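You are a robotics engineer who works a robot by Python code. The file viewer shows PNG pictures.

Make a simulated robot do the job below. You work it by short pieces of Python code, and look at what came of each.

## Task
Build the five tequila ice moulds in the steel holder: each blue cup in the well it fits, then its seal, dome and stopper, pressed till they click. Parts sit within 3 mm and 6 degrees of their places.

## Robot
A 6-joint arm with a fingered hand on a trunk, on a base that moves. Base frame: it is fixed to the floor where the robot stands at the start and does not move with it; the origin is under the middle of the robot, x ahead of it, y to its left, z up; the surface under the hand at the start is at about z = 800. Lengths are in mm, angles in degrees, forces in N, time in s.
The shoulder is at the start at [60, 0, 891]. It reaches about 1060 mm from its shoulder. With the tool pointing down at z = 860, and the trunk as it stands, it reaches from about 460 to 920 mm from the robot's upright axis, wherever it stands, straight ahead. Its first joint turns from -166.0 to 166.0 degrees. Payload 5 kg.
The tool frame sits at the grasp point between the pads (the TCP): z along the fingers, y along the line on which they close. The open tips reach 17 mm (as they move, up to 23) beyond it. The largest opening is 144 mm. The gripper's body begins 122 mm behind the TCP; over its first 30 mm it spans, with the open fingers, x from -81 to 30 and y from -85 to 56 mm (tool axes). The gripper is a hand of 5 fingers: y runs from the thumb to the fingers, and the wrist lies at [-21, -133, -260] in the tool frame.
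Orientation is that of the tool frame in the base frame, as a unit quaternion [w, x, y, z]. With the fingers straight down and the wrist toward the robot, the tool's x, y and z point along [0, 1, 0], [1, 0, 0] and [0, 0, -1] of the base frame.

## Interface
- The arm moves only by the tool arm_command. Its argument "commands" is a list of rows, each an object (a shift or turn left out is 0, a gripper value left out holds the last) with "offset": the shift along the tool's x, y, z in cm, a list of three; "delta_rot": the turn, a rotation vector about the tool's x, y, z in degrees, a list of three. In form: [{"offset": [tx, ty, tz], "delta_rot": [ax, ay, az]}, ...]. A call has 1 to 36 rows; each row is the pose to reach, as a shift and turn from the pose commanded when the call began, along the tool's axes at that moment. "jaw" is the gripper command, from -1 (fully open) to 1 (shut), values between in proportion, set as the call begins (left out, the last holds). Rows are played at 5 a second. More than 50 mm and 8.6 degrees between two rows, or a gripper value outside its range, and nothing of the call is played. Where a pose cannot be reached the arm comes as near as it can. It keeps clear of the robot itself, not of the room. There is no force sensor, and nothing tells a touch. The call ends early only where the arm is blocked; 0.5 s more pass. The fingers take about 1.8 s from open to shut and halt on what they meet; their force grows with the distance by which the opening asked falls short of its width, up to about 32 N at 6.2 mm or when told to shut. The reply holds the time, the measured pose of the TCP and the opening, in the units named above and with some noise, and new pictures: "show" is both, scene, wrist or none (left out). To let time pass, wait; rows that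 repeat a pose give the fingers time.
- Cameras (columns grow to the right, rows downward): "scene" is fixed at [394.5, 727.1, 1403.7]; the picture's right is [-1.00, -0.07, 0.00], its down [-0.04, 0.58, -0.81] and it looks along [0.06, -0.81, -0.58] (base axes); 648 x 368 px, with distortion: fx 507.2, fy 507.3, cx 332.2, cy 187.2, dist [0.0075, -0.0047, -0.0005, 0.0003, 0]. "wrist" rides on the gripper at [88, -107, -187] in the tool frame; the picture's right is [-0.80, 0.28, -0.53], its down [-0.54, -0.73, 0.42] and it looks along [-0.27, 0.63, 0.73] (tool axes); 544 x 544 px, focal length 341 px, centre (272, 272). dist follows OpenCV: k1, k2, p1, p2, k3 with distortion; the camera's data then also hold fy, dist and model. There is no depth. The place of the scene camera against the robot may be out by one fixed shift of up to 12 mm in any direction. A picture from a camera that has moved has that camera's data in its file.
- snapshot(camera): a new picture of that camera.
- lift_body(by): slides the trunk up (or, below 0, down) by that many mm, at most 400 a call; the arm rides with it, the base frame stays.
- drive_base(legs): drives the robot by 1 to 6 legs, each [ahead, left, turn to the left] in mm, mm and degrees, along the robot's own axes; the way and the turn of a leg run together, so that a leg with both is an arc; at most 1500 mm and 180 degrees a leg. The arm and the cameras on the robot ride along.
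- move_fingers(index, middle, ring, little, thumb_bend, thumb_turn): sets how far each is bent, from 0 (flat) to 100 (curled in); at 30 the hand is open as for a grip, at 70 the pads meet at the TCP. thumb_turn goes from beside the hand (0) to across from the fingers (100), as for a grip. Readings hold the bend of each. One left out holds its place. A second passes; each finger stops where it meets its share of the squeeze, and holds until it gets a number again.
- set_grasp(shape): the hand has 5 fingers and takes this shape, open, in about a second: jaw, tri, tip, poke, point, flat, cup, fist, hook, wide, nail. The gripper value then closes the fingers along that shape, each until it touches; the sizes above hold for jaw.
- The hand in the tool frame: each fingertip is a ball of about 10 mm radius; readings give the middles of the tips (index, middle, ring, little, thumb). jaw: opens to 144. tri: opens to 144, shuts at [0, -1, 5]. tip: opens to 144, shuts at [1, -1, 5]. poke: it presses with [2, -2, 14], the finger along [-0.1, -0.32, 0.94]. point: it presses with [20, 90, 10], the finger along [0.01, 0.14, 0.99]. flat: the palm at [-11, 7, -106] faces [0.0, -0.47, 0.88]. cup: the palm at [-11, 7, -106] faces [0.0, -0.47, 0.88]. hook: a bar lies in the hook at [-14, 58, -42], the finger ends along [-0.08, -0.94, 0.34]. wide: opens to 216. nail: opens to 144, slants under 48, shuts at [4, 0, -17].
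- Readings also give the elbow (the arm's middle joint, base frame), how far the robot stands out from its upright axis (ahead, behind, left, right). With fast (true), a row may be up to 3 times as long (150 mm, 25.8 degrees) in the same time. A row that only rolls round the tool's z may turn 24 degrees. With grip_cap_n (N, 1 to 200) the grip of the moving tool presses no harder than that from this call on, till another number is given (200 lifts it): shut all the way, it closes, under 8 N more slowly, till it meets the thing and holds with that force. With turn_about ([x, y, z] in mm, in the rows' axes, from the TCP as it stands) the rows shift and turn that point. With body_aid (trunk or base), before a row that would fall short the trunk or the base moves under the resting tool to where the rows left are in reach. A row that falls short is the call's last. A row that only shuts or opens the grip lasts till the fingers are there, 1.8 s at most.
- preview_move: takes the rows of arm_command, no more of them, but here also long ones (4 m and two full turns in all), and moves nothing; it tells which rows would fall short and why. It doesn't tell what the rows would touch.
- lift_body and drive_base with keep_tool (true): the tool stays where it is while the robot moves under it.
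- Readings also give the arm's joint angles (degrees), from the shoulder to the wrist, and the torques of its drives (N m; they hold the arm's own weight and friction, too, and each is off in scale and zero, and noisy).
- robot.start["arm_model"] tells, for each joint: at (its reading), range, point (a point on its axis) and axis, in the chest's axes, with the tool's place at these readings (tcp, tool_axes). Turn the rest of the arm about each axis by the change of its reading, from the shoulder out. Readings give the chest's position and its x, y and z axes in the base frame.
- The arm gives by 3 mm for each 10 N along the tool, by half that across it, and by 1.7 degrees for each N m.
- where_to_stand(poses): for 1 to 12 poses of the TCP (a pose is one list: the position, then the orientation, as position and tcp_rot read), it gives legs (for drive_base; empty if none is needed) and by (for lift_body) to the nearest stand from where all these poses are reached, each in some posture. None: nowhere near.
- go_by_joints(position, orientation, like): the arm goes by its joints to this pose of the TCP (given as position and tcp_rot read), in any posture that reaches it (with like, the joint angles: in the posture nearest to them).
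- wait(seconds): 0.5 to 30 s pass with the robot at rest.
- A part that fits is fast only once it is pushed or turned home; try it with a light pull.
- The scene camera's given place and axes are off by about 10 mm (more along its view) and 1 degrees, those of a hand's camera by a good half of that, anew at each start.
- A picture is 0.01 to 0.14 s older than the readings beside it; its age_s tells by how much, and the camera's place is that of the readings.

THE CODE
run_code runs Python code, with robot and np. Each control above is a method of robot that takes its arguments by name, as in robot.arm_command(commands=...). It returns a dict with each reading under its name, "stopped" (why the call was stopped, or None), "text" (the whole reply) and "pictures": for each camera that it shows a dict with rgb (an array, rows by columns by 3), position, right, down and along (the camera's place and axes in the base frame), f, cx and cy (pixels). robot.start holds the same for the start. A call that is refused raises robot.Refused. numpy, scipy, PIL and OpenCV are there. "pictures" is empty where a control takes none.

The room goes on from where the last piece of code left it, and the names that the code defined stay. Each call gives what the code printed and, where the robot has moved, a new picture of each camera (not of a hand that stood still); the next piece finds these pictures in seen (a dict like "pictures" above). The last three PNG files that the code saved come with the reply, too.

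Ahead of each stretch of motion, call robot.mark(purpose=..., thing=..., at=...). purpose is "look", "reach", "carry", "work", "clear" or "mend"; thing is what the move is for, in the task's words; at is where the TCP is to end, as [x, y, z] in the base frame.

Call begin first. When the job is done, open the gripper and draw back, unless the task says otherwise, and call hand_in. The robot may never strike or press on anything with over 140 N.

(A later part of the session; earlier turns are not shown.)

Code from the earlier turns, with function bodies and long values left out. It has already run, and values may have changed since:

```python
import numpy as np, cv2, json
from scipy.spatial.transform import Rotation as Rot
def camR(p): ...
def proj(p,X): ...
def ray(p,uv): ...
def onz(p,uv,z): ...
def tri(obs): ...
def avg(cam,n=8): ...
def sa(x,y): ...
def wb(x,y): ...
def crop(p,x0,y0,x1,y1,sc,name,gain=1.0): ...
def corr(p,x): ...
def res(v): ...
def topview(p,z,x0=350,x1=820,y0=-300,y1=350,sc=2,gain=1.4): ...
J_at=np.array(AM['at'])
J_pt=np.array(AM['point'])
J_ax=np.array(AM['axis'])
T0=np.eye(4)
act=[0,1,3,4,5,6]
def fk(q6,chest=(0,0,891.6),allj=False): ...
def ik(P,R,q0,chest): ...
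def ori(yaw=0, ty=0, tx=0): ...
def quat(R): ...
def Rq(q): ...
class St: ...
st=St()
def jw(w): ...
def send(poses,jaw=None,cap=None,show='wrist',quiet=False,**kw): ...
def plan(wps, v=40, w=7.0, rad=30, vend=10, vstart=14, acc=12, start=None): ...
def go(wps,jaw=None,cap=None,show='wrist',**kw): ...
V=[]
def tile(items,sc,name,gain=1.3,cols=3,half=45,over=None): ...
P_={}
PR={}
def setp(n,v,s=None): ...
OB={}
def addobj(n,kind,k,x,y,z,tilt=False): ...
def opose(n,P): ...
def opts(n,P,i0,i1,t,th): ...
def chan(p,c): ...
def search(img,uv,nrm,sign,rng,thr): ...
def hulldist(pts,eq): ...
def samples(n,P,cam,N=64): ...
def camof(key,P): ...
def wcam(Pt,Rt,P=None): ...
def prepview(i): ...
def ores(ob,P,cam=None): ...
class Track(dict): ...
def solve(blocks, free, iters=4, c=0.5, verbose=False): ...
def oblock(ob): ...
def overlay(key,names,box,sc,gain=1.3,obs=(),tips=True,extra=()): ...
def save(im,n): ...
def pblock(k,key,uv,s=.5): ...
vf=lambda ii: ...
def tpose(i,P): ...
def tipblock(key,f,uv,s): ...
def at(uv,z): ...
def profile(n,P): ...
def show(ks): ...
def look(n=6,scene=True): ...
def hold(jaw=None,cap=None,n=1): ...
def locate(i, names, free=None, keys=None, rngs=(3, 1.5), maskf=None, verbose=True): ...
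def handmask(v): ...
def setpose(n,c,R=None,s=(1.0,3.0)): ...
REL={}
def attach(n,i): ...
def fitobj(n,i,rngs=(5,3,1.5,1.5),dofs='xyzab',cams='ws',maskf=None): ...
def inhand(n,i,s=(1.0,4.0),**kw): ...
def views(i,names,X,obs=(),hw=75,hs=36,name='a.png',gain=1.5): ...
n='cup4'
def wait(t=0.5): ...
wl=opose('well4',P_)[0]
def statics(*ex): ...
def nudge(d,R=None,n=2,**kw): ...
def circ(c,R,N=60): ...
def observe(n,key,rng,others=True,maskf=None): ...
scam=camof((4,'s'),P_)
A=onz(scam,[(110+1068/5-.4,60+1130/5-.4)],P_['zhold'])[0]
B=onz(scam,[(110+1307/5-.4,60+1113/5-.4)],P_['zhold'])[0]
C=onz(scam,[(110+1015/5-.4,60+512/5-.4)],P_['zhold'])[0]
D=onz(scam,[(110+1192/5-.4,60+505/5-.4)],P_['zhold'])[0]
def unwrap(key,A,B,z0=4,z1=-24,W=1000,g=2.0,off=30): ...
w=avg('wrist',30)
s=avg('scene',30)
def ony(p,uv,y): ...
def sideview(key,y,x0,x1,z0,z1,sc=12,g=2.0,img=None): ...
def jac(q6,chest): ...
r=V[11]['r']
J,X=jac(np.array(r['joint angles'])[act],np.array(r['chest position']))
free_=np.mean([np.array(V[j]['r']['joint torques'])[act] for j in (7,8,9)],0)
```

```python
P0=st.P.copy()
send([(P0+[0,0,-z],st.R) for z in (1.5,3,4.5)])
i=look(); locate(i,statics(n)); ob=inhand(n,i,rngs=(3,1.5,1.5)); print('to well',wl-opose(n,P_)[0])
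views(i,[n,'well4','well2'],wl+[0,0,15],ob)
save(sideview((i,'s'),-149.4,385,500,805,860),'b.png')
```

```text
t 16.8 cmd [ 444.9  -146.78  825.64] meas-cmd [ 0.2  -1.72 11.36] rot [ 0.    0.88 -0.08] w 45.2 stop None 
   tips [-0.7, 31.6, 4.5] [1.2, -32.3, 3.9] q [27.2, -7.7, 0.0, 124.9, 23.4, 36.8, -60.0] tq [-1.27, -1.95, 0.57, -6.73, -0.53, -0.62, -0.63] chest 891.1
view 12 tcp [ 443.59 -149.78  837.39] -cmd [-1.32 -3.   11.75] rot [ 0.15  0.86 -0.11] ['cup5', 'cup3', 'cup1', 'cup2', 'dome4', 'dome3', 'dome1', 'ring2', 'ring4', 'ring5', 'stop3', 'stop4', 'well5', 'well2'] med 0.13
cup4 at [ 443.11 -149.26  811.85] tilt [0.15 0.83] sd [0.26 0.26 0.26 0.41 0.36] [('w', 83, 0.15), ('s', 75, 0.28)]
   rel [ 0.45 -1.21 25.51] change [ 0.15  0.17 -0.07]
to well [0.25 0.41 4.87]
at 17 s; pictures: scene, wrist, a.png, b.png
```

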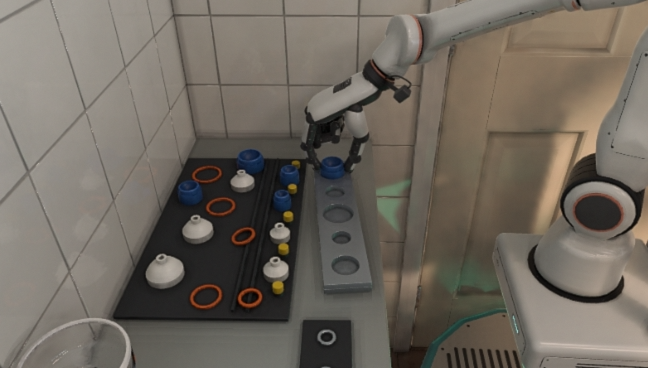

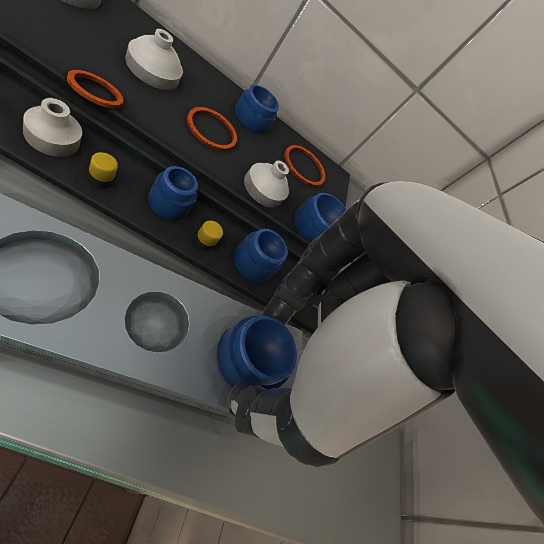

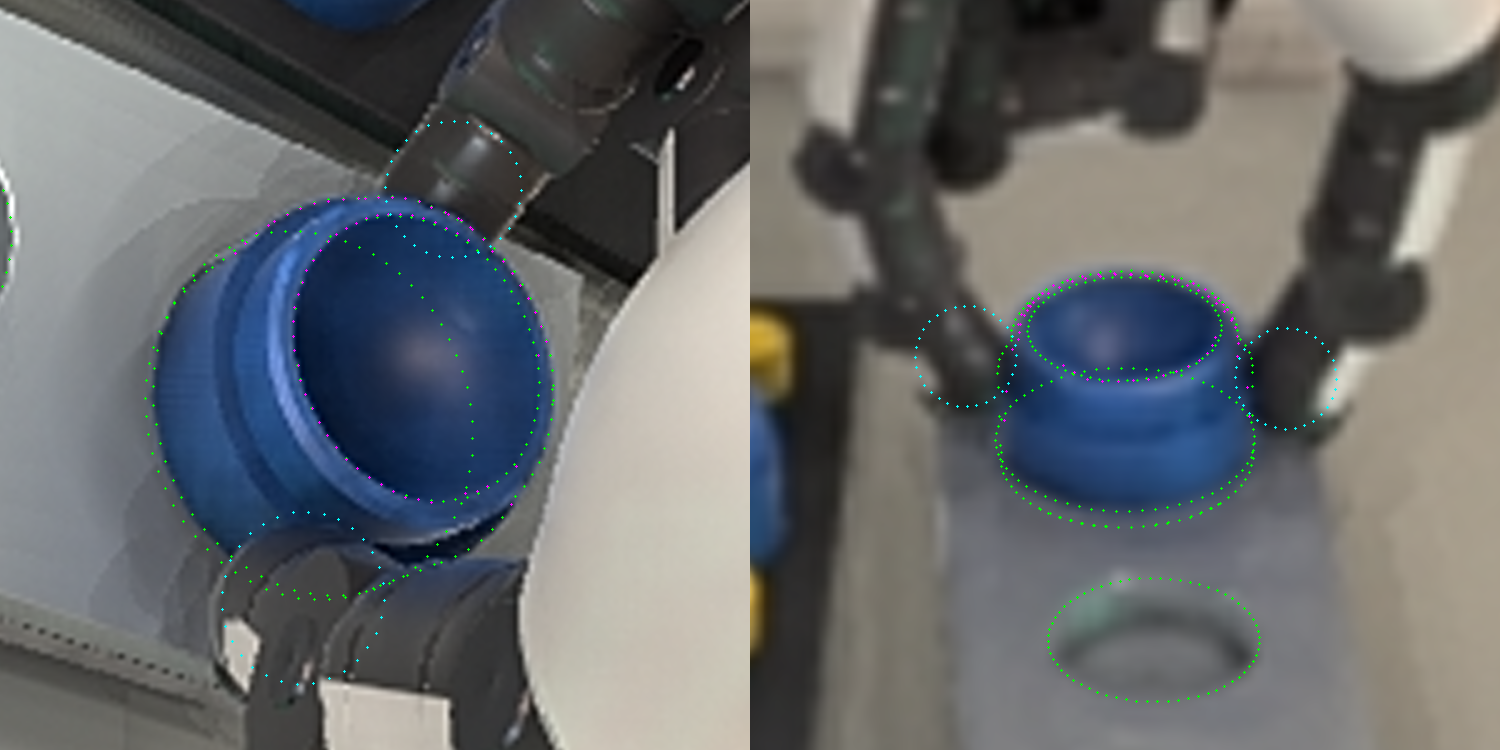

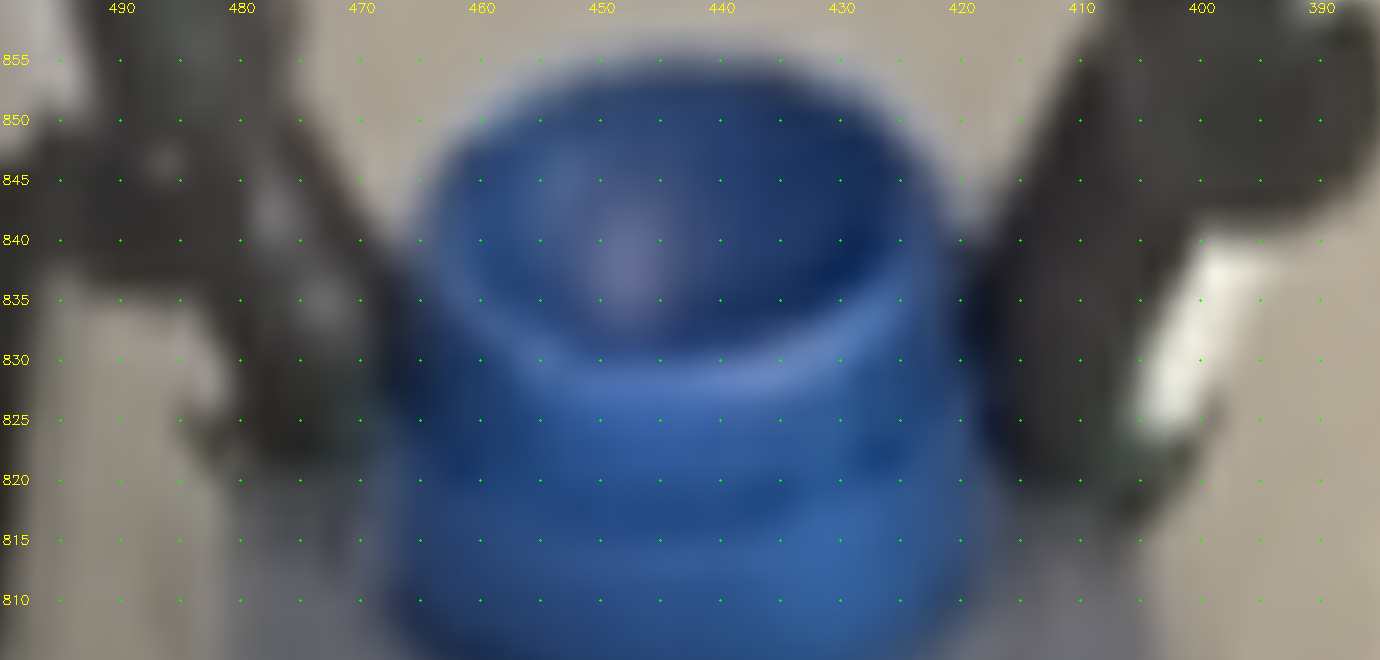

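```python
robot.mark(purpose='mend',thing='blue cup',at=list(st.P+[0,0,17]))
P0=st.P.copy()
send([(P0+[0,0,z],st.R) for z in (6,12)])
P0=st.P.copy()
send([(P0+[0,0,z],st.R) for z in (1,3,4.5)],jaw=jw(58))
i=look(); locate(i,statics(n)); 
setpose(n,[wl[0],wl[1],810],None,(.5,1)); PR[n+'.z']=(810,5); ob=fitobj(n,i,rngs=(6,3,1.5,1.5)); print('to well',wl-opose(n,P_)[0])
views(i,[n,'well4','well2'],wl+[0,0,15],ob)
save(sideview((i,'s'),-149.4,385,500,805,860),'b.png')
```

```text
t 17.7 cmd [ 444.9  -146.78  837.64] meas-cmd [-0.   -0.62  1.26] rot [-0.08  0.31  0.16] w 44.4 stop None 
   tips [-0.7, 31.6, 4.5] [-0.5, -33.7, 4.4] q [27.3, -8.3, 0.0, 125.5, 24.8, 36.4, -61.2] tq [-1.45, -14.62, 0.39, -17.72, 1.13, -0.65, -0.27] chest 890.2
t 18.8 cmd [ 444.9  -146.78  842.14] meas-cmd [-0.1  -1.22  0.46] rot [-0.08 -0.01  0.16] w 56.3 stop None 
   tips [0.4, 38.6, 5.8] [-0.1, -39.3, 4.4] q [27.4, -8.7, 0.0, 125.4, 24.6, 36.7, -61.2] tq [-1.97, -14.55, 0.67, -17.97, 1.15, -0.57, -0.33] chest 890.5
view 13 tcp [ 443.98 -148.62  842.35] -cmd [-0.92 -1.85  0.21] rot [ 0.11 -0.04  0.08] ['cup5', 'cup3', 'cup1', 'cup2', 'dome4', 'dome3', 'dome1', 'ring2', 'ring4', 'ring5', 'stop3', 'stop4', 'well5', 'well2'] med 0.12
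cup4 at [ 443.88 -149.23  807.52] tilt [0.74 0.61] sd [0.23 0.2  0.24 0.32 0.32] [('w', 115, 0.11), ('s', 81, 0.26)]
to well [-0.51  0.38  9.2 ]
at 19 s; pictures: scene, wrist, a.png, b.png
```

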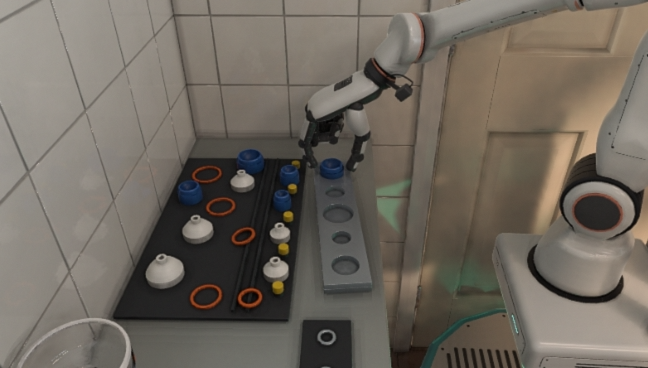

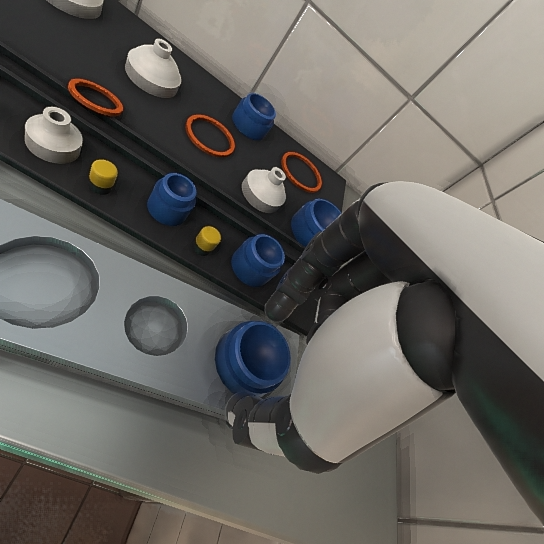

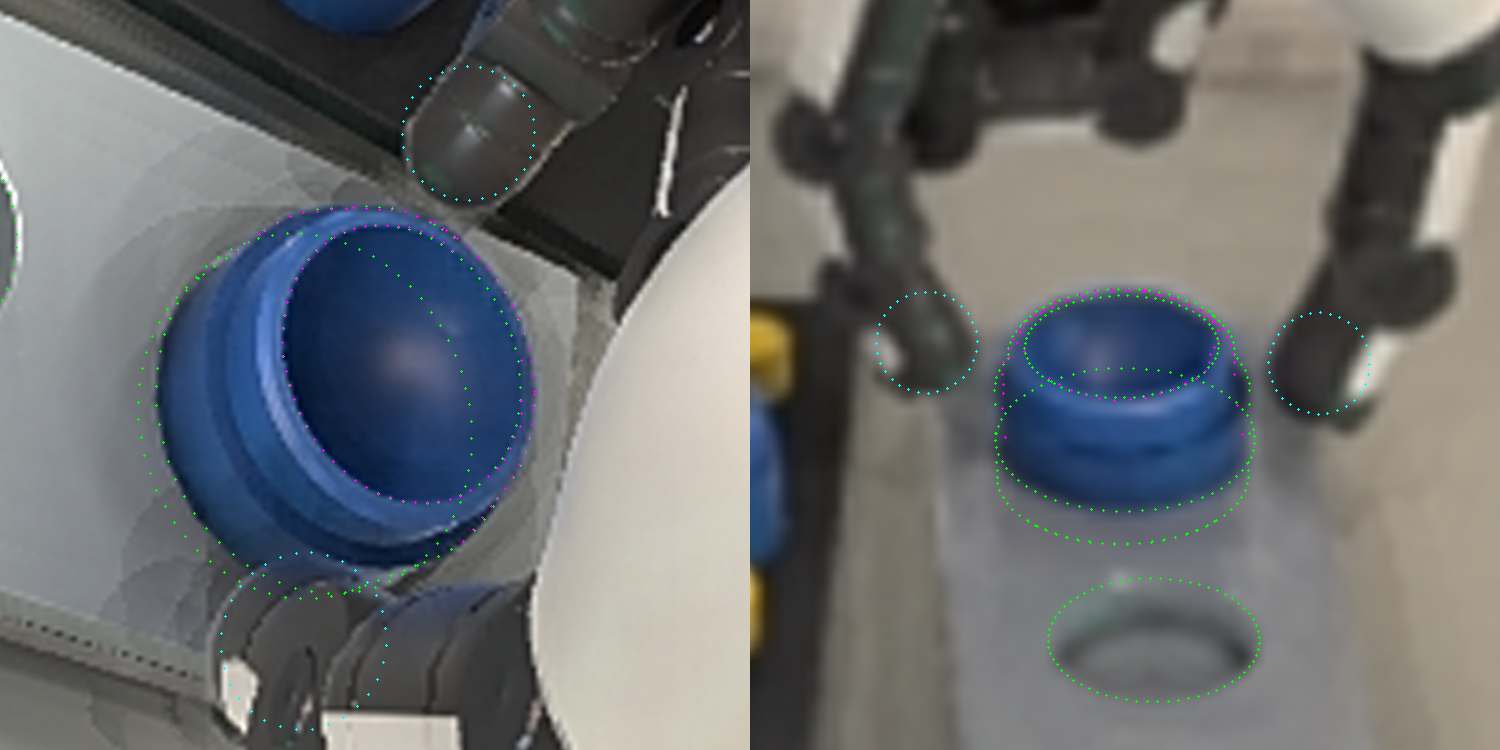

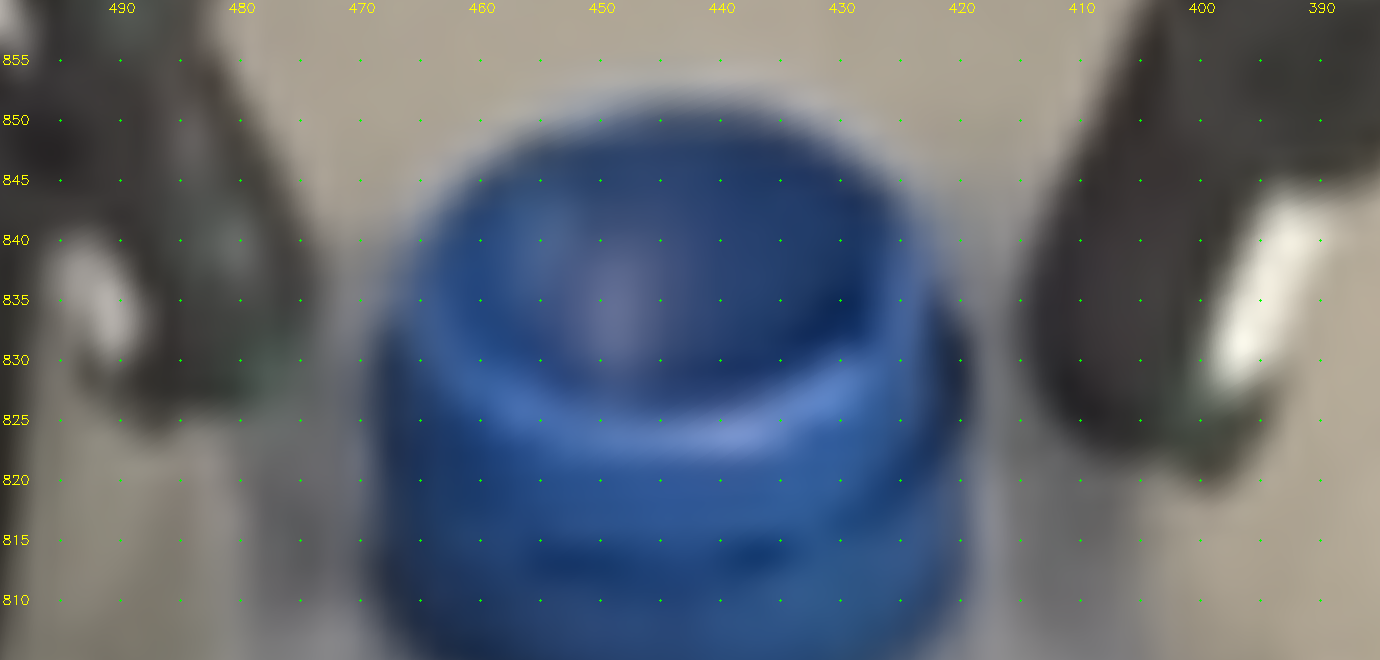

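```python
robot.mark(purpose='work',thing='blue cup',at=[444,-149,841])
send([(st.P+[0.6,-0.3,-0.3],ori(0)),(st.P+[0.6,-0.3,-0.3],ori(0))],jaw=1,cap=20)
i=look(); locate(i,statics(n)); ob=fitobj(n,i,rngs=(3,1.5,1.5)); attach(n,i); print(REL[n][0])
P0=st.P.copy()
send([(P0+[0,0,-z],st.R) for z in (2.5,5,7.5)])
i=look(); locate(i,statics(n)); ob=inhand(n,i,rngs=(3,1.5,1.5)); print('to well',wl-opose(n,P_)[0])
send([(P0+[0,0,z],st.R) for z in (-2,2.5)])
i=look(); locate(i,statics(n)); ob=inhand(n,i,rngs=(4,3,1.5,1.5)); print('to well',wl-opose(n,P_)[0])
views(i,[n,'well4','well2'],wl+[0,0,15],ob)
save(sideview((i,'s'),-149.4,385,500,805,860),'b.png')
```

```text
t 19.8 cmd [ 445.5  -147.08  841.84] meas-cmd [ 0.1  -1.02  0.06] rot [-0.16  0.16  0.08] w 42.1 stop None 
   tips [-0.5, 31.0, 5.6] [0.3, -33.0, 4.5] q [26.4, -7.3, 0.0, 123.1, 18.7, 38.9, -56.4] tq [-2.13, -14.86, 1.03, -16.95, 0.94, -0.66, -0.35] chest 890.5
view 14 tcp [ 445.01 -148.77  842.08] -cmd [-0.5  -1.69  0.24] rot [-0.13  0.07  0.1 ] ['cup5', 'cup3', 'cup1', 'cup2', 'dome4', 'dome3', 'dome1', 'ring2', 'ring4', 'ring5', 'stop3', 'stop4', 'well5', 'well2'] med 0.13
cup4 at [ 443.84 -149.2   807.46] tilt [0.7  0.46] sd [0.24 0.23 0.28 0.38 0.37] [('w', 90, 0.15), ('s', 72, 0.32)]
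[-0.36 -1.12 34.62]
t 20.6 cmd [ 445.5  -147.08  834.34] meas-cmd [-0.   -1.72  6.26] rot [-0.08 -0.24  0.16] w 42.5 stop None 
   tips [-0.4, 28.7, 4.7] [0.5, -32.6, 3.8] q [26.5, -7.2, 0.0, 123.4, 19.4, 38.4, -56.8] tq [-1.27, -7.95, 0.78, -10.98, 0.04, -0.39, -0.5] chest 890.7
view 15 tcp [ 444.84 -148.96  840.97] -cmd [-0.66 -1.88  6.63] rot [-0.16 -0.18  0.06] ['cup5', 'cup3', 'cup1', 'cup2', 'dome4', 'dome3', 'dome1', 'ring2', 'ring4', 'ring5', 'stop3', 'stop4', 'well5', 'well2'] med 0.12
cup4 at [ 443.8  -149.58  806.72] tilt [0.53 0.23] sd [0.27 0.27 0.29 0.43 0.42] [('w', 88, 0.13), ('s', 71, 0.39)]
   rel [-0.53 -1.15 34.25] change [-0.17 -0.03 -0.38]
to well [-0.44  0.73 10.01]
t 21.4 cmd [ 445.5  -147.08  844.34] meas-cmd [ 0.4  -0.02  1.36] rot [-0.16  0.16  0.08] w 41.4 stop None 
   tips [-0.4, 28.7, 4.7] [0.5, -32.6, 3.8] q [26.4, -7.4, 0.0, 122.8, 18.2, 39.4, -56.2] tq [-2.17, -14.49, 0.22, -18.7, 0.91, -0.61, -0.11] chest 890.3
view 16 tcp [ 444.86 -149.    844.77] -cmd [-0.64 -1.92  0.43] rot [-0.15  0.09  0.1 ] ['cup5', 'cup3', 'cup1', 'cup2', 'dome4', 'dome3', 'dome1', 'ring2', 'ring4', 'ring5', 'stop3', 'stop4', 'well5', 'well2'] med 0.13
cup4 at [ 443.68 -149.66  809.28] tilt [0.29 1.3 ] sd [0.3  0.25 0.32 0.39 0.44] [('w', 94, 0.14), ('s', 66, 0.44)]
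   rel [-0.57 -1.12 35.49] change [-0.04  0.03  1.25]
to well [-0.32  0.81  7.44]
at 21 s; pictures: scene, wrist, a.png, b.png
```

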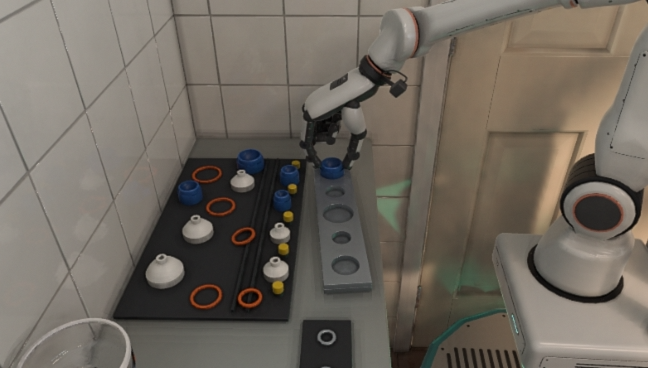

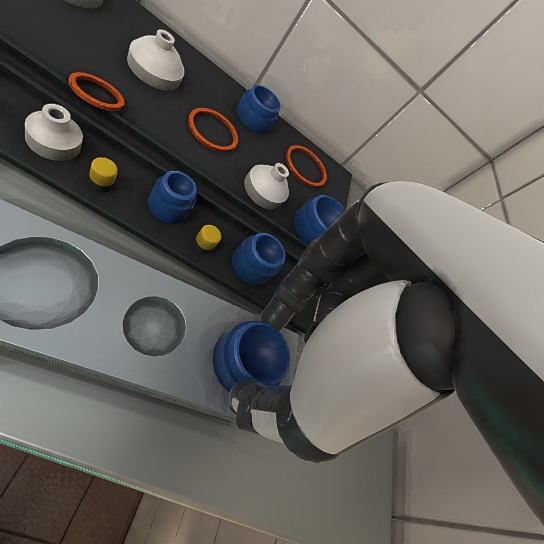

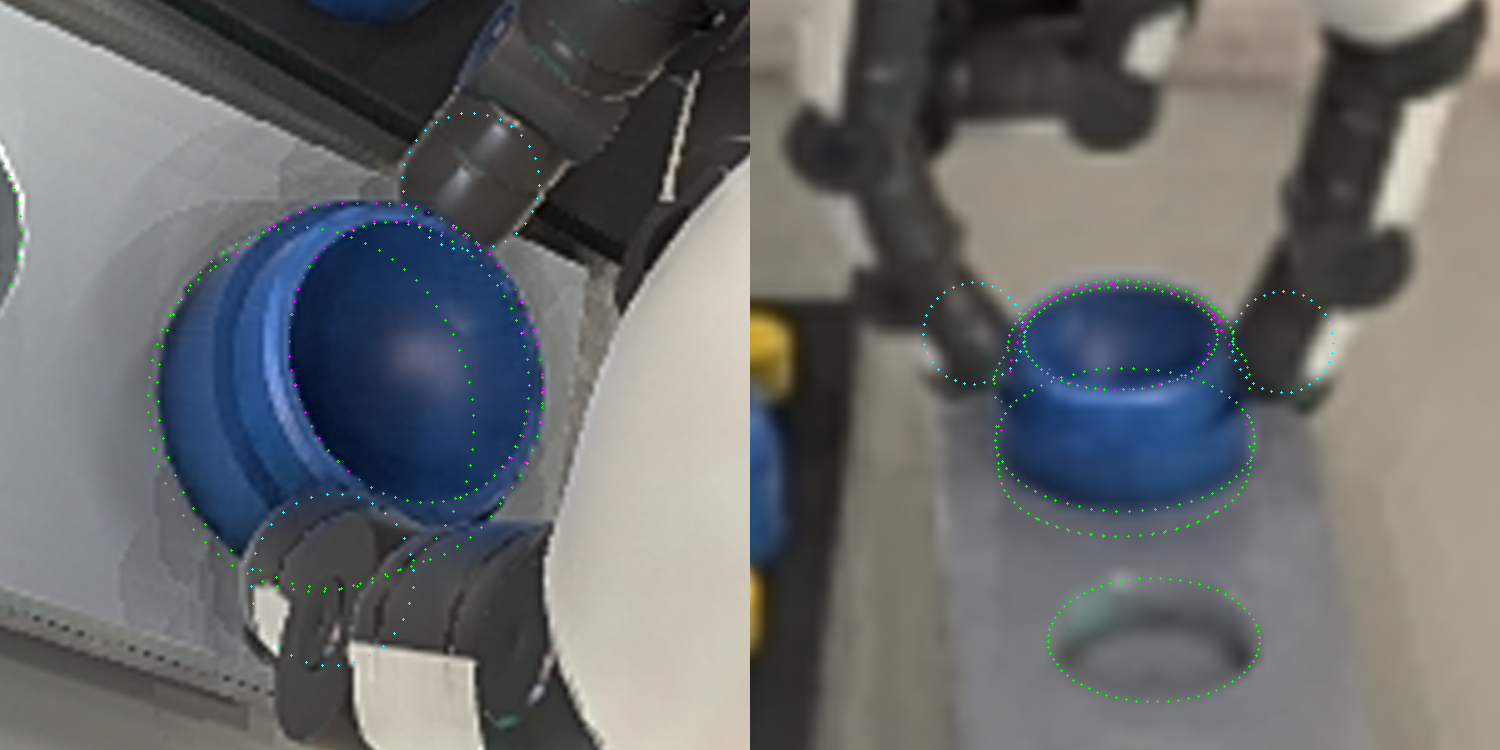

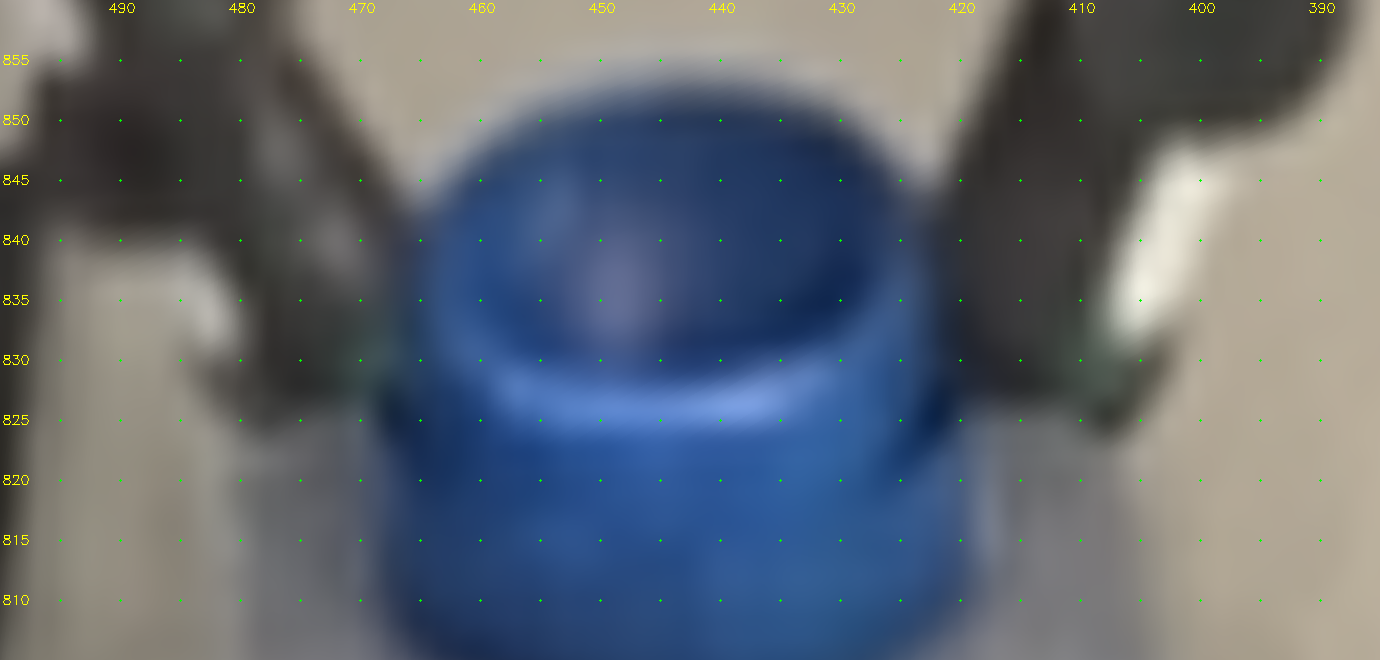

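```python
P0=st.P.copy()
send([(P0+[-0.2,0.3,-z],st.R) for z in (4,9,14,18,18)],cap=28,jaw=1)
i=look(); locate(i,statics(n)); REL[n]=(REL[n][0]-[0,0,1],REL[n][1]); ob=inhand(n,i,s=(2,3),rngs=(4,3,1.5,1.5)); print('to well',wl-opose(n,P_)[0])
zt=tpose(i,P_)[0][2]
views(i,[n,'well4','well2'],wl+[0,0,15],ob,name='b.png')
send([(np.r_[st.P[:2],z],st.R) for z in (zt-6,zt,zt+3.2)])
i=look(); locate(i,statics(n)); ob=inhand(n,i,s=(2,3),rngs=(4,3,1.5,1.5)); print('to well',wl-opose(n,P_)[0])
views(i,[n,'well4','well2'],wl+[0,0,15],ob)
```

```text
t 22.5 cmd [ 445.3  -146.78  826.34] meas-cmd [ 0.6  -2.42 13.26] rot [-0.32 -0.32  0.08] w 44.1 stop None 
   tips [0.3, 28.7, 5.0] [-0.5, -33.0, 4.0] q [26.4, -7.0, 0.0, 123.4, 19.7, 37.9, -56.8] tq [-1.34, -1.28, -0.31, -5.5, -1.04, -0.29, -0.67] chest 890.8
view 17 tcp [ 445.44 -149.2   839.97] -cmd [ 0.14 -2.42 13.63] rot [-0.24 -0.33 -0.05] ['cup5', 'cup3', 'cup1', 'cup2', 'dome4', 'dome3', 'dome1', 'ring2', 'ring4', 'ring5', 'stop3', 'stop4', 'well5', 'well2'] med 0.13
cup4 at [ 443.72 -149.7   806.83] tilt [0.35 0.26] sd [0.29 0.29 0.31 0.45 0.44] [('w', 84, 0.15), ('s', 70, 0.34)]
   rel [-0.36 -1.91 33.13] change [ 0.2  -0.79 -1.36]
to well [-0.35  0.85  9.9 ]
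t 23.5 cmd [ 445.3  -146.78  843.17] meas-cmd [-1.8  -2.52  0.53] rot [-0.32  0.16  0.08] w 41.1 stop None 
   tips [0.7, 28.8, 5.3] [0.0, -32.4, 4.2] q [26.5, -7.5, 0.0, 123.1, 18.5, 39.2, -56.4] tq [-1.7, -14.35, 0.17, -18.67, 0.88, -0.66, -0.18] chest 890.3
view 18 tcp [ 443.98 -148.92  843.19] -cmd [-1.32 -2.14  0.02] rot [-0.14  0.08  0.08] ['cup5', 'cup3', 'cup1', 'cup2', 'dome4', 'dome3', 'dome1', 'ring2', 'ring4', 'ring5', 'stop3', 'stop4', 'well5', 'well2'] med 0.12
cup4 at [ 442.68 -149.56  807.98] tilt [0.28 1.53] sd [0.31 0.26 0.32 0.4  0.45] [('w', 94, 0.13), ('s', 70, 0.43)]
   rel [-0.55 -1.25 35.21] change [-0.19  0.66  2.08]
to well [0.69 0.71 8.74]
at 24 s; pictures: scene, wrist, b.png, a.png
```

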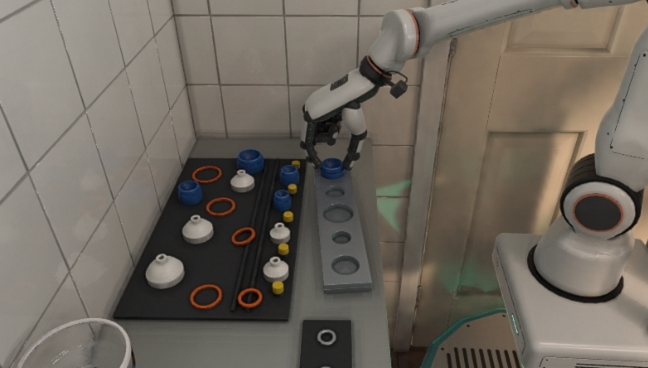

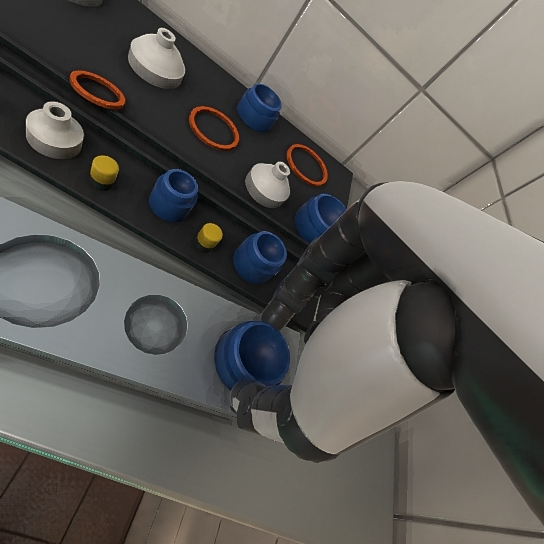

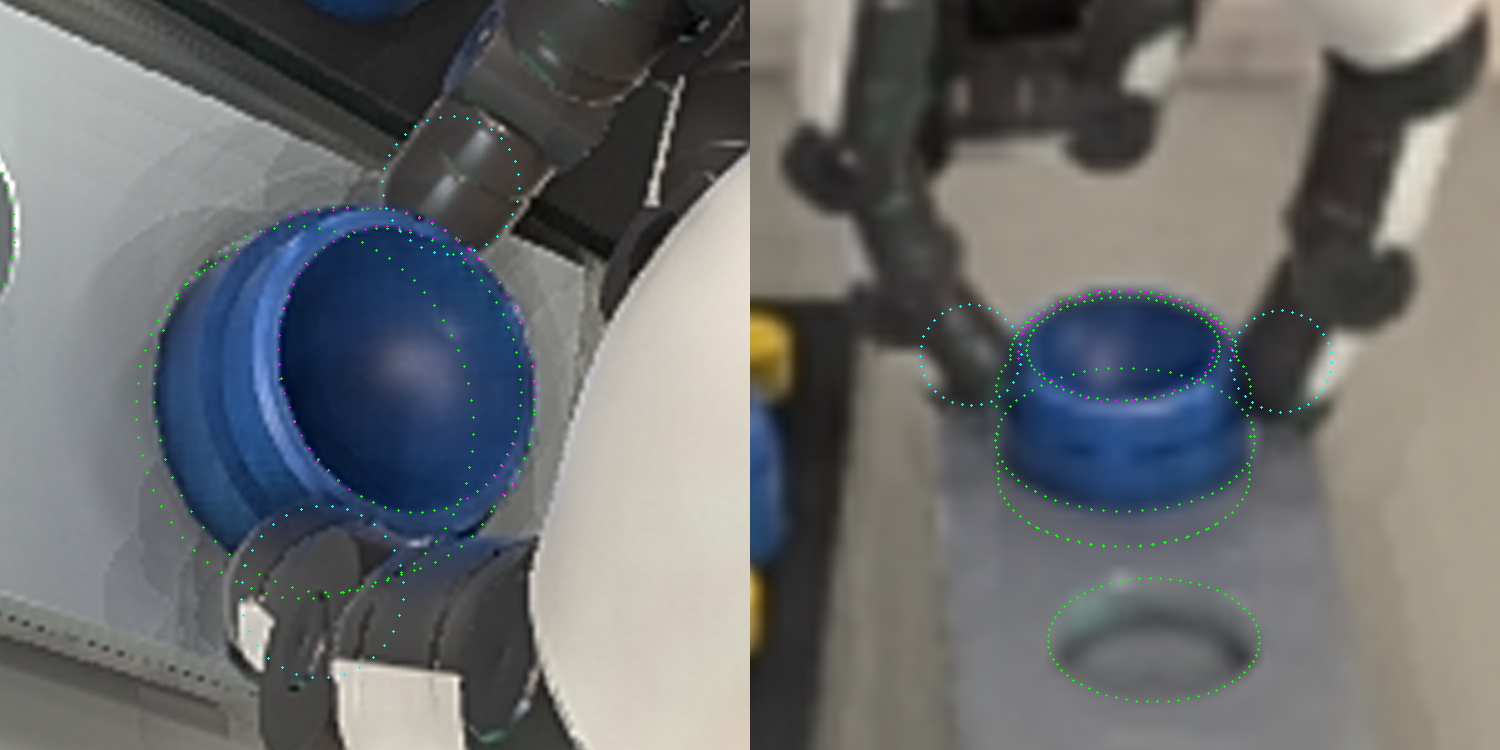

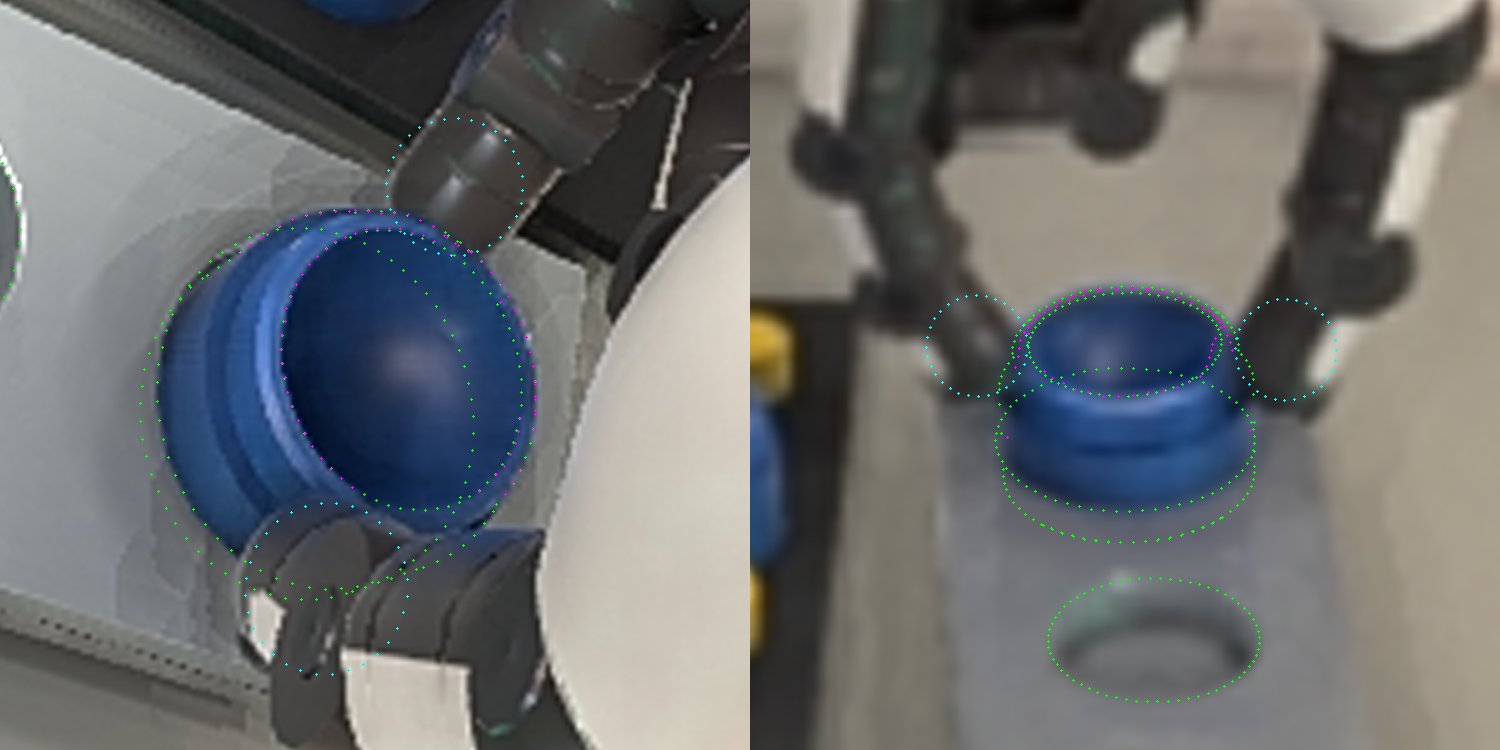

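```python
ERR=[(V[j]['P'],tpose(j,P_)[0]-V[j]['P']) for j in (5,6,7,9,13,14,16)]
ERR+=[(V[j]['P']+[-.7,-.5,.4],tpose(j,P_)[0]-V[j]['P']-[-.7,-.5,.4]) for j in (2,3,4)]
def err(P,L=130):
    X=np.array([e[0] for e in ERR]);Y=np.array([e[1] for e in ERR]); m=Y.mean(0)
    k=lambda A,B:np.exp(-((A[:,None]-B[None])**2).sum(2)/2/L**2)
    return m+(k(np.array([P],float),X)@np.linalg.solve(k(X,X)+.3*np.eye(len(X)),Y-m))[0]
def cmd(P): P=np.array(P,float); return P-err(P)
def note_err(i): ERR.append((V[i]['P'],tpose(i,P_)[0]-V[i]['P']))
ZF=806.9
robot.mark(purpose='clear',thing='blue cup',at=list(st.P+[0,0,30]))
send([(st.P+[0.4,0.2,-1.8],st.R)])
PC=np.array([0.0,-1.2,0])
def grasp_pose(n,h,R,pc=PC):
    c=opose(n,P_)[0]; return c+[0,0,h]-R@pc
n2='cup2'; Rg=ori(0); Pg=cmd(grasp_pose(n2,33,Rg)); print(Pg)
robot.mark(purpose='reach',thing='blue cup',at=list(Pg))
ps=[(st.P,st.R)]+plan([(st.P+[0,0,38],st.R),(Pg+[0,0,40],Rg),(Pg,Rg)],v=35,vend=5,rad=22,vstart=8)
send(ps,jaw=jw(58),cap=15)
i=look(); locate(i,statics('cup4')); note_err(i)
setpose('cup4',[wl[0],wl[1],ZF],None,(.5,.5)); fitobj('cup4',i,rngs=(3,1.5),cams='s')
print('want',grasp_pose(n2,33,Rg)-tpose(i,P_)[0])
views(i,[n2],opose(n2,P_)[0]+[0,0,20])
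```

```text
t 24.5 cmd [ 445.7  -146.58  841.37] meas-cmd [-1.3  -1.72  0.03] rot [-0.24  0.08  0.08] w 40.4 stop None 
   tips [0.8, 28.6, 5.2] [0.0, -32.4, 4.2] q [26.3, -7.4, 0.0, 123.2, 18.7, 38.8, -56.2] tq [-2.27, -13.48, 0.38, -16.54, 1.05, -0.44, -0.27] chest 890.5
[ 531.62 -124.82  838.18]
t 28.1 cmd [ 531.62 -124.82  838.18] meas-cmd [-1.02 -0.48 -0.38] rot [-0.32  0.16  0.08] w 59.1 stop None 
   tips [-0.4, 39.2, 5.1] [-0.2, -40.1, 4.5] q [18.9, 3.9, 0.0, 111.6, 12.8, 35.9, -43.8] tq [-2.33, -20.12, 0.57, -18.3, 0.71, -0.92, -0.18] chest 890.5
view 19 tcp [ 530.79 -125.28  838.64] -cmd [-0.83 -0.46  0.45] rot [-0.14  0.08  0.09] ['cup3', 'cup1', 'cup2', 'dome5', 'dome4', 'dome3', 'dome1', 'ring2', 'ring4', 'ring5', 'stop3', 'stop4', 'well2'] med 0.14
cup4 at [ 443.21 -149.07  807.21] tilt [ 0.04 -0.04] sd [0.26 0.44 0.32 0.44 0.45] [('s', 76, 0.2)]
want [ 0.05 -1.16 -0.2 ]
at 28 s; pictures: scene, wrist, a.png
```

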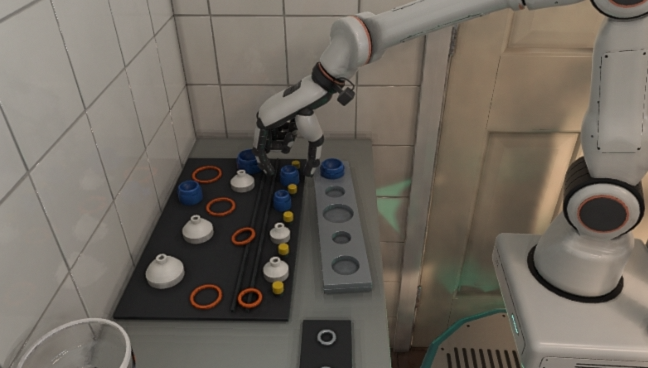

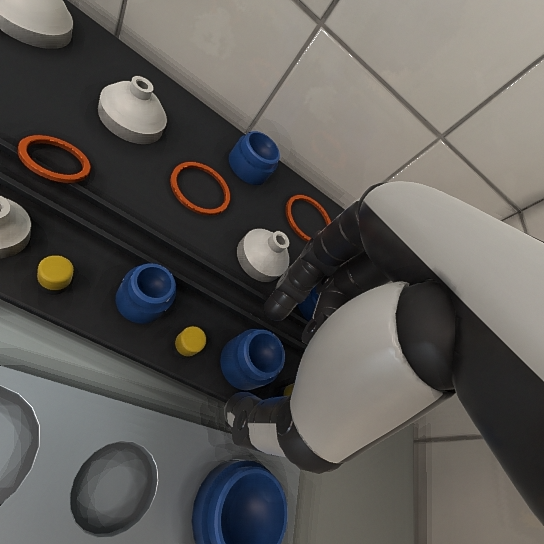

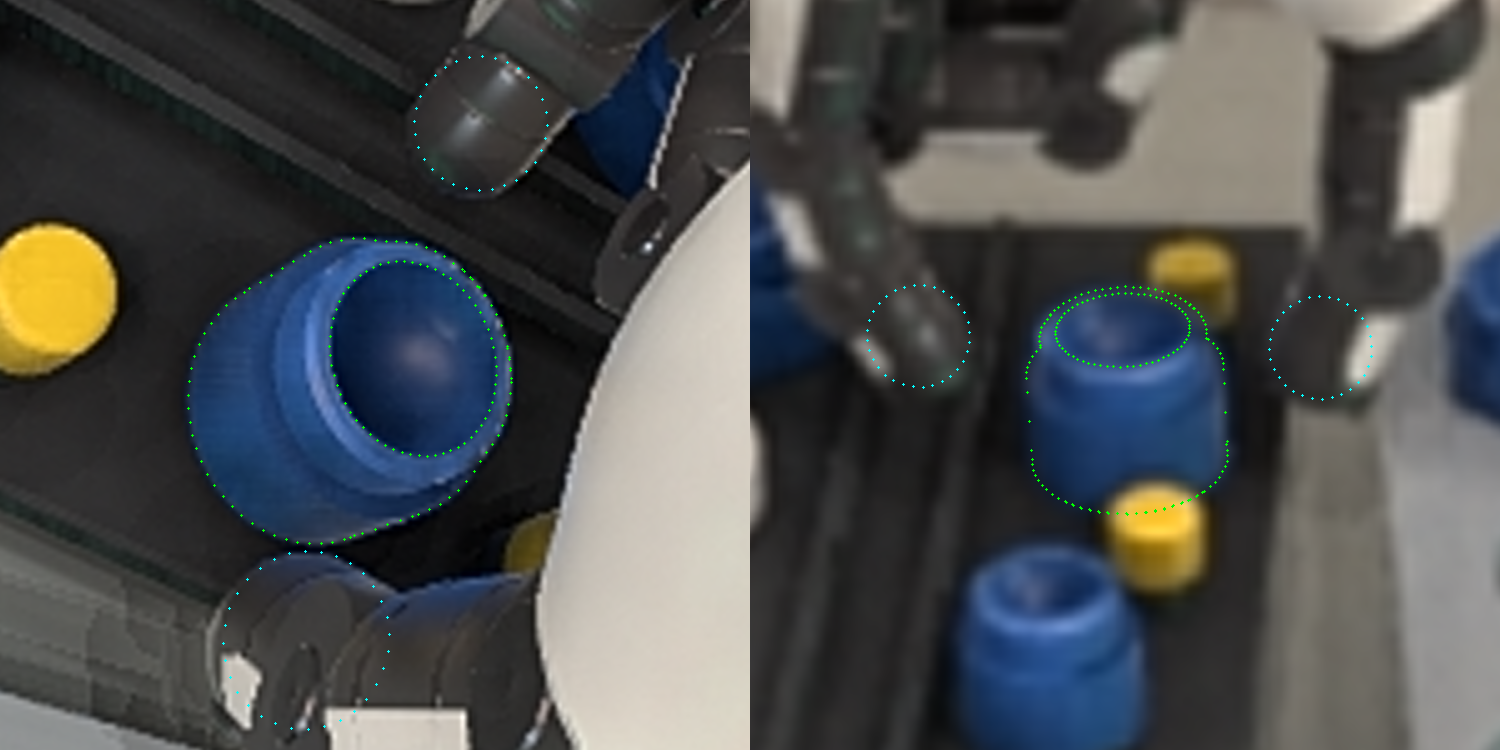

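```python
def grip(n,d,cap=15,dofs='xyzab',sz=.3):
    send([(st.P+np.array(d,float),st.R)]*2,jaw=1,cap=cap)
    i=look(); locate(i,statics(n))
    c,R=opose(n,P_); setpose(n,c,R,(1.5,2)); PR[n+'.z']=(c[2],sz); ob=fitobj(n,i,rngs=(4,2,1.5),dofs=dofs); attach(n,i); print('rel',REL[n][0])
    return i,ob
def carry(n,target,R,ztr,thing,over=3,via=(),up=None,v=42,**kw):
    Pt=cmd(np.array(target)+[0,0,over]-R@REL[n][0])
    robot.mark(purpose='carry',thing=thing,at=[float(x) for x in Pt])
    go([(np.r_[st.P[:2],ztr] if up is None else up,st.R),*via,(np.r_[Pt[:2],max(ztr,Pt[2]+15)],R),(Pt,R)],v=v,vend=4,vstart=8,**kw)
def check(n,target,names=(),ex=(),**kw):
    i=look(); locate(i,statics(n,*ex)); ob=inhand(n,i,**kw); d=np.array(target)-opose(n,P_)[0]; print('to target',d)
    views(i,[n,*names],np.array(target)+[0,0,12],ob); return i,d
n='cup2'
i,ob=grip(n,[0,-1.0,0])
wl=opose('well2',P_)[0]
carry(n,wl,st.R,872,'blue cup',rad=20)
i,d=check(n,wl,['well2'],['well2']); note_err(i)
```

```text
t 29.0 cmd [ 531.62 -125.82  838.18] meas-cmd [-1.62  0.52  0.22] rot [-0.32  0.16  0.08] w 45.1 stop None 
   tips [0.5, 30.9, 6.2] [0.3, -33.1, 4.3] q [19.0, 4.0, 0.0, 111.6, 13.0, 35.9, -44.1] tq [-2.34, -19.89, 0.37, -17.87, 0.66, -1.05, -0.26] chest 890.5
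view 20 tcp [ 530.61 -126.34  837.82] -cmd [-1.01 -0.52 -0.36] rot [-0.13  0.08  0.08] ['cup4', 'cup3', 'cup1', 'dome5', 'dome4', 'dome3', 'dome1', 'ring2', 'ring4', 'ring5', 'stop3', 'stop4', 'well2'] med 0.14
cup2 at [ 529.9  -126.3   805.51] tilt [ 0.05 -0.07] sd [0.15 0.11 0.19 0.26 0.29] [('w', 173, 0.11), ('s', 97, 0.17)]
rel [ 0.12 -0.67 32.32]
t 31.3 cmd [434.96 -79.06 851.73] meas-cmd [-0.66 -0.24  1.17] rot [-0.32  0.16  0.08] w 26.9 stop None 
   tips [2.1, 23.3, 5.3] [-0.7, -25.2, 3.1] q [16.9, -13.8, 0.0, 127.8, 9.7, 36.8, -39.7] tq [-2.28, -11.51, 0.71, -18.73, 0.73, -0.95, -0.36] chest 890.5
view 21 tcp [433.66 -79.46 852.2 ] -cmd [-1.3  -0.4   0.47] rot [-0.16  0.06  0.07] ['cup3', 'cup1', 'dome5', 'dome4', 'dome3', 'dome2', 'dome1', 'ring3', 'ring2', 'ring4', 'ring5', 'stop2', 'stop3', 'stop4', 'well1', 'well5'] med 0.13
cup2 at [432.24 -79.67 817.61] tilt [-1.01  0.97] sd [0.19 0.13 0.28 0.28 0.39] [('w', 131, 0.24), ('s', 79, 0.33)]
   rel [-0.12 -1.39 34.6 ] change [-0.24 -0.72  2.28]
to target [ 1.22 -0.87 -0.88]
at 31 s; pictures: scene, wrist, a.png
```

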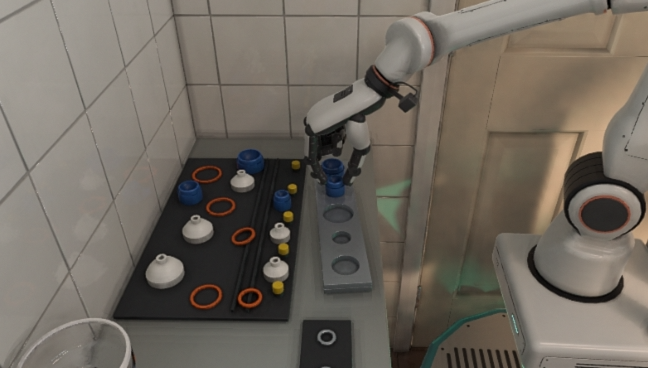

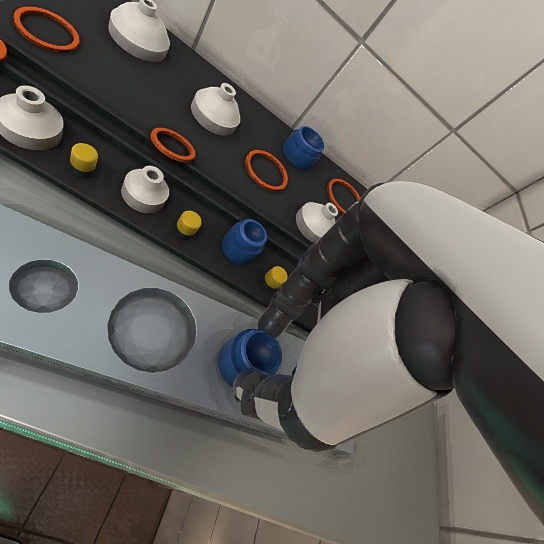

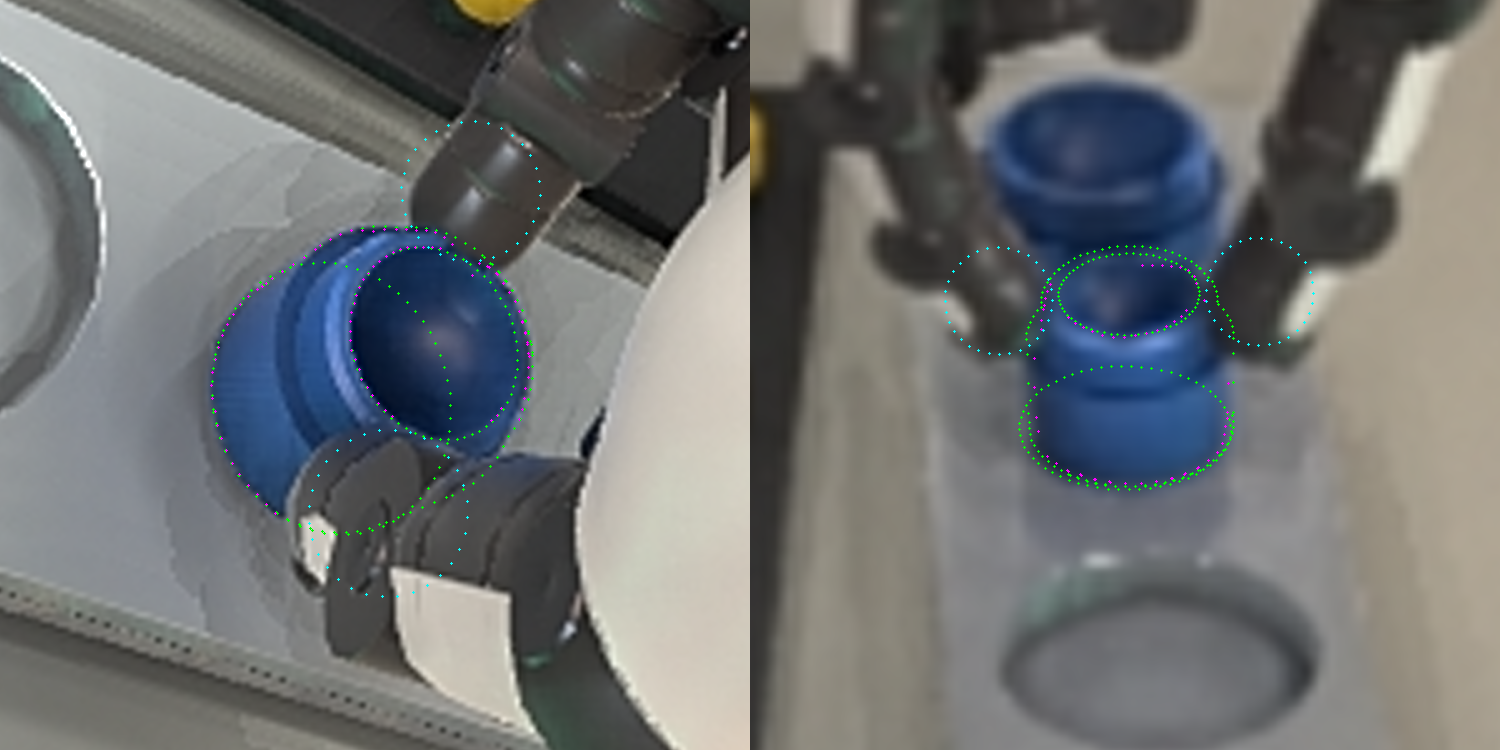

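```python
OB[n]['inwell']=True
def nofar(key,uv):
    if key[1]=='w': return np.ones(len(uv),bool)
    c=proj(camof(key,P_),opose(n,P_)[0]+[0,0,30])[0]; return uv[:,1]>c[1]-1
c,R=opose(n,P_); setpose(n,c-[0,0,1.5],R,(4,6))
ob=fitobj(n,i,rngs=(4,3,2,1.5),maskf=nofar); attach(n,i); print(REL[n][0],wl-opose(n,P_)[0])
views(i,[n,'well2'],wl+[0,0,12],ob,hw=45,hs=22)
```

```text
cup2 at [432.25 -79.64 816.46] tilt [-0.2   1.91] sd [0.33 0.24 0.4  0.42 0.49] [('w', 122, 0.22), ('s', 50, 0.54)]
[-0.08 -1.38 35.75] [ 1.22 -0.9   0.27]
at 31 s; pictures: a.png
```

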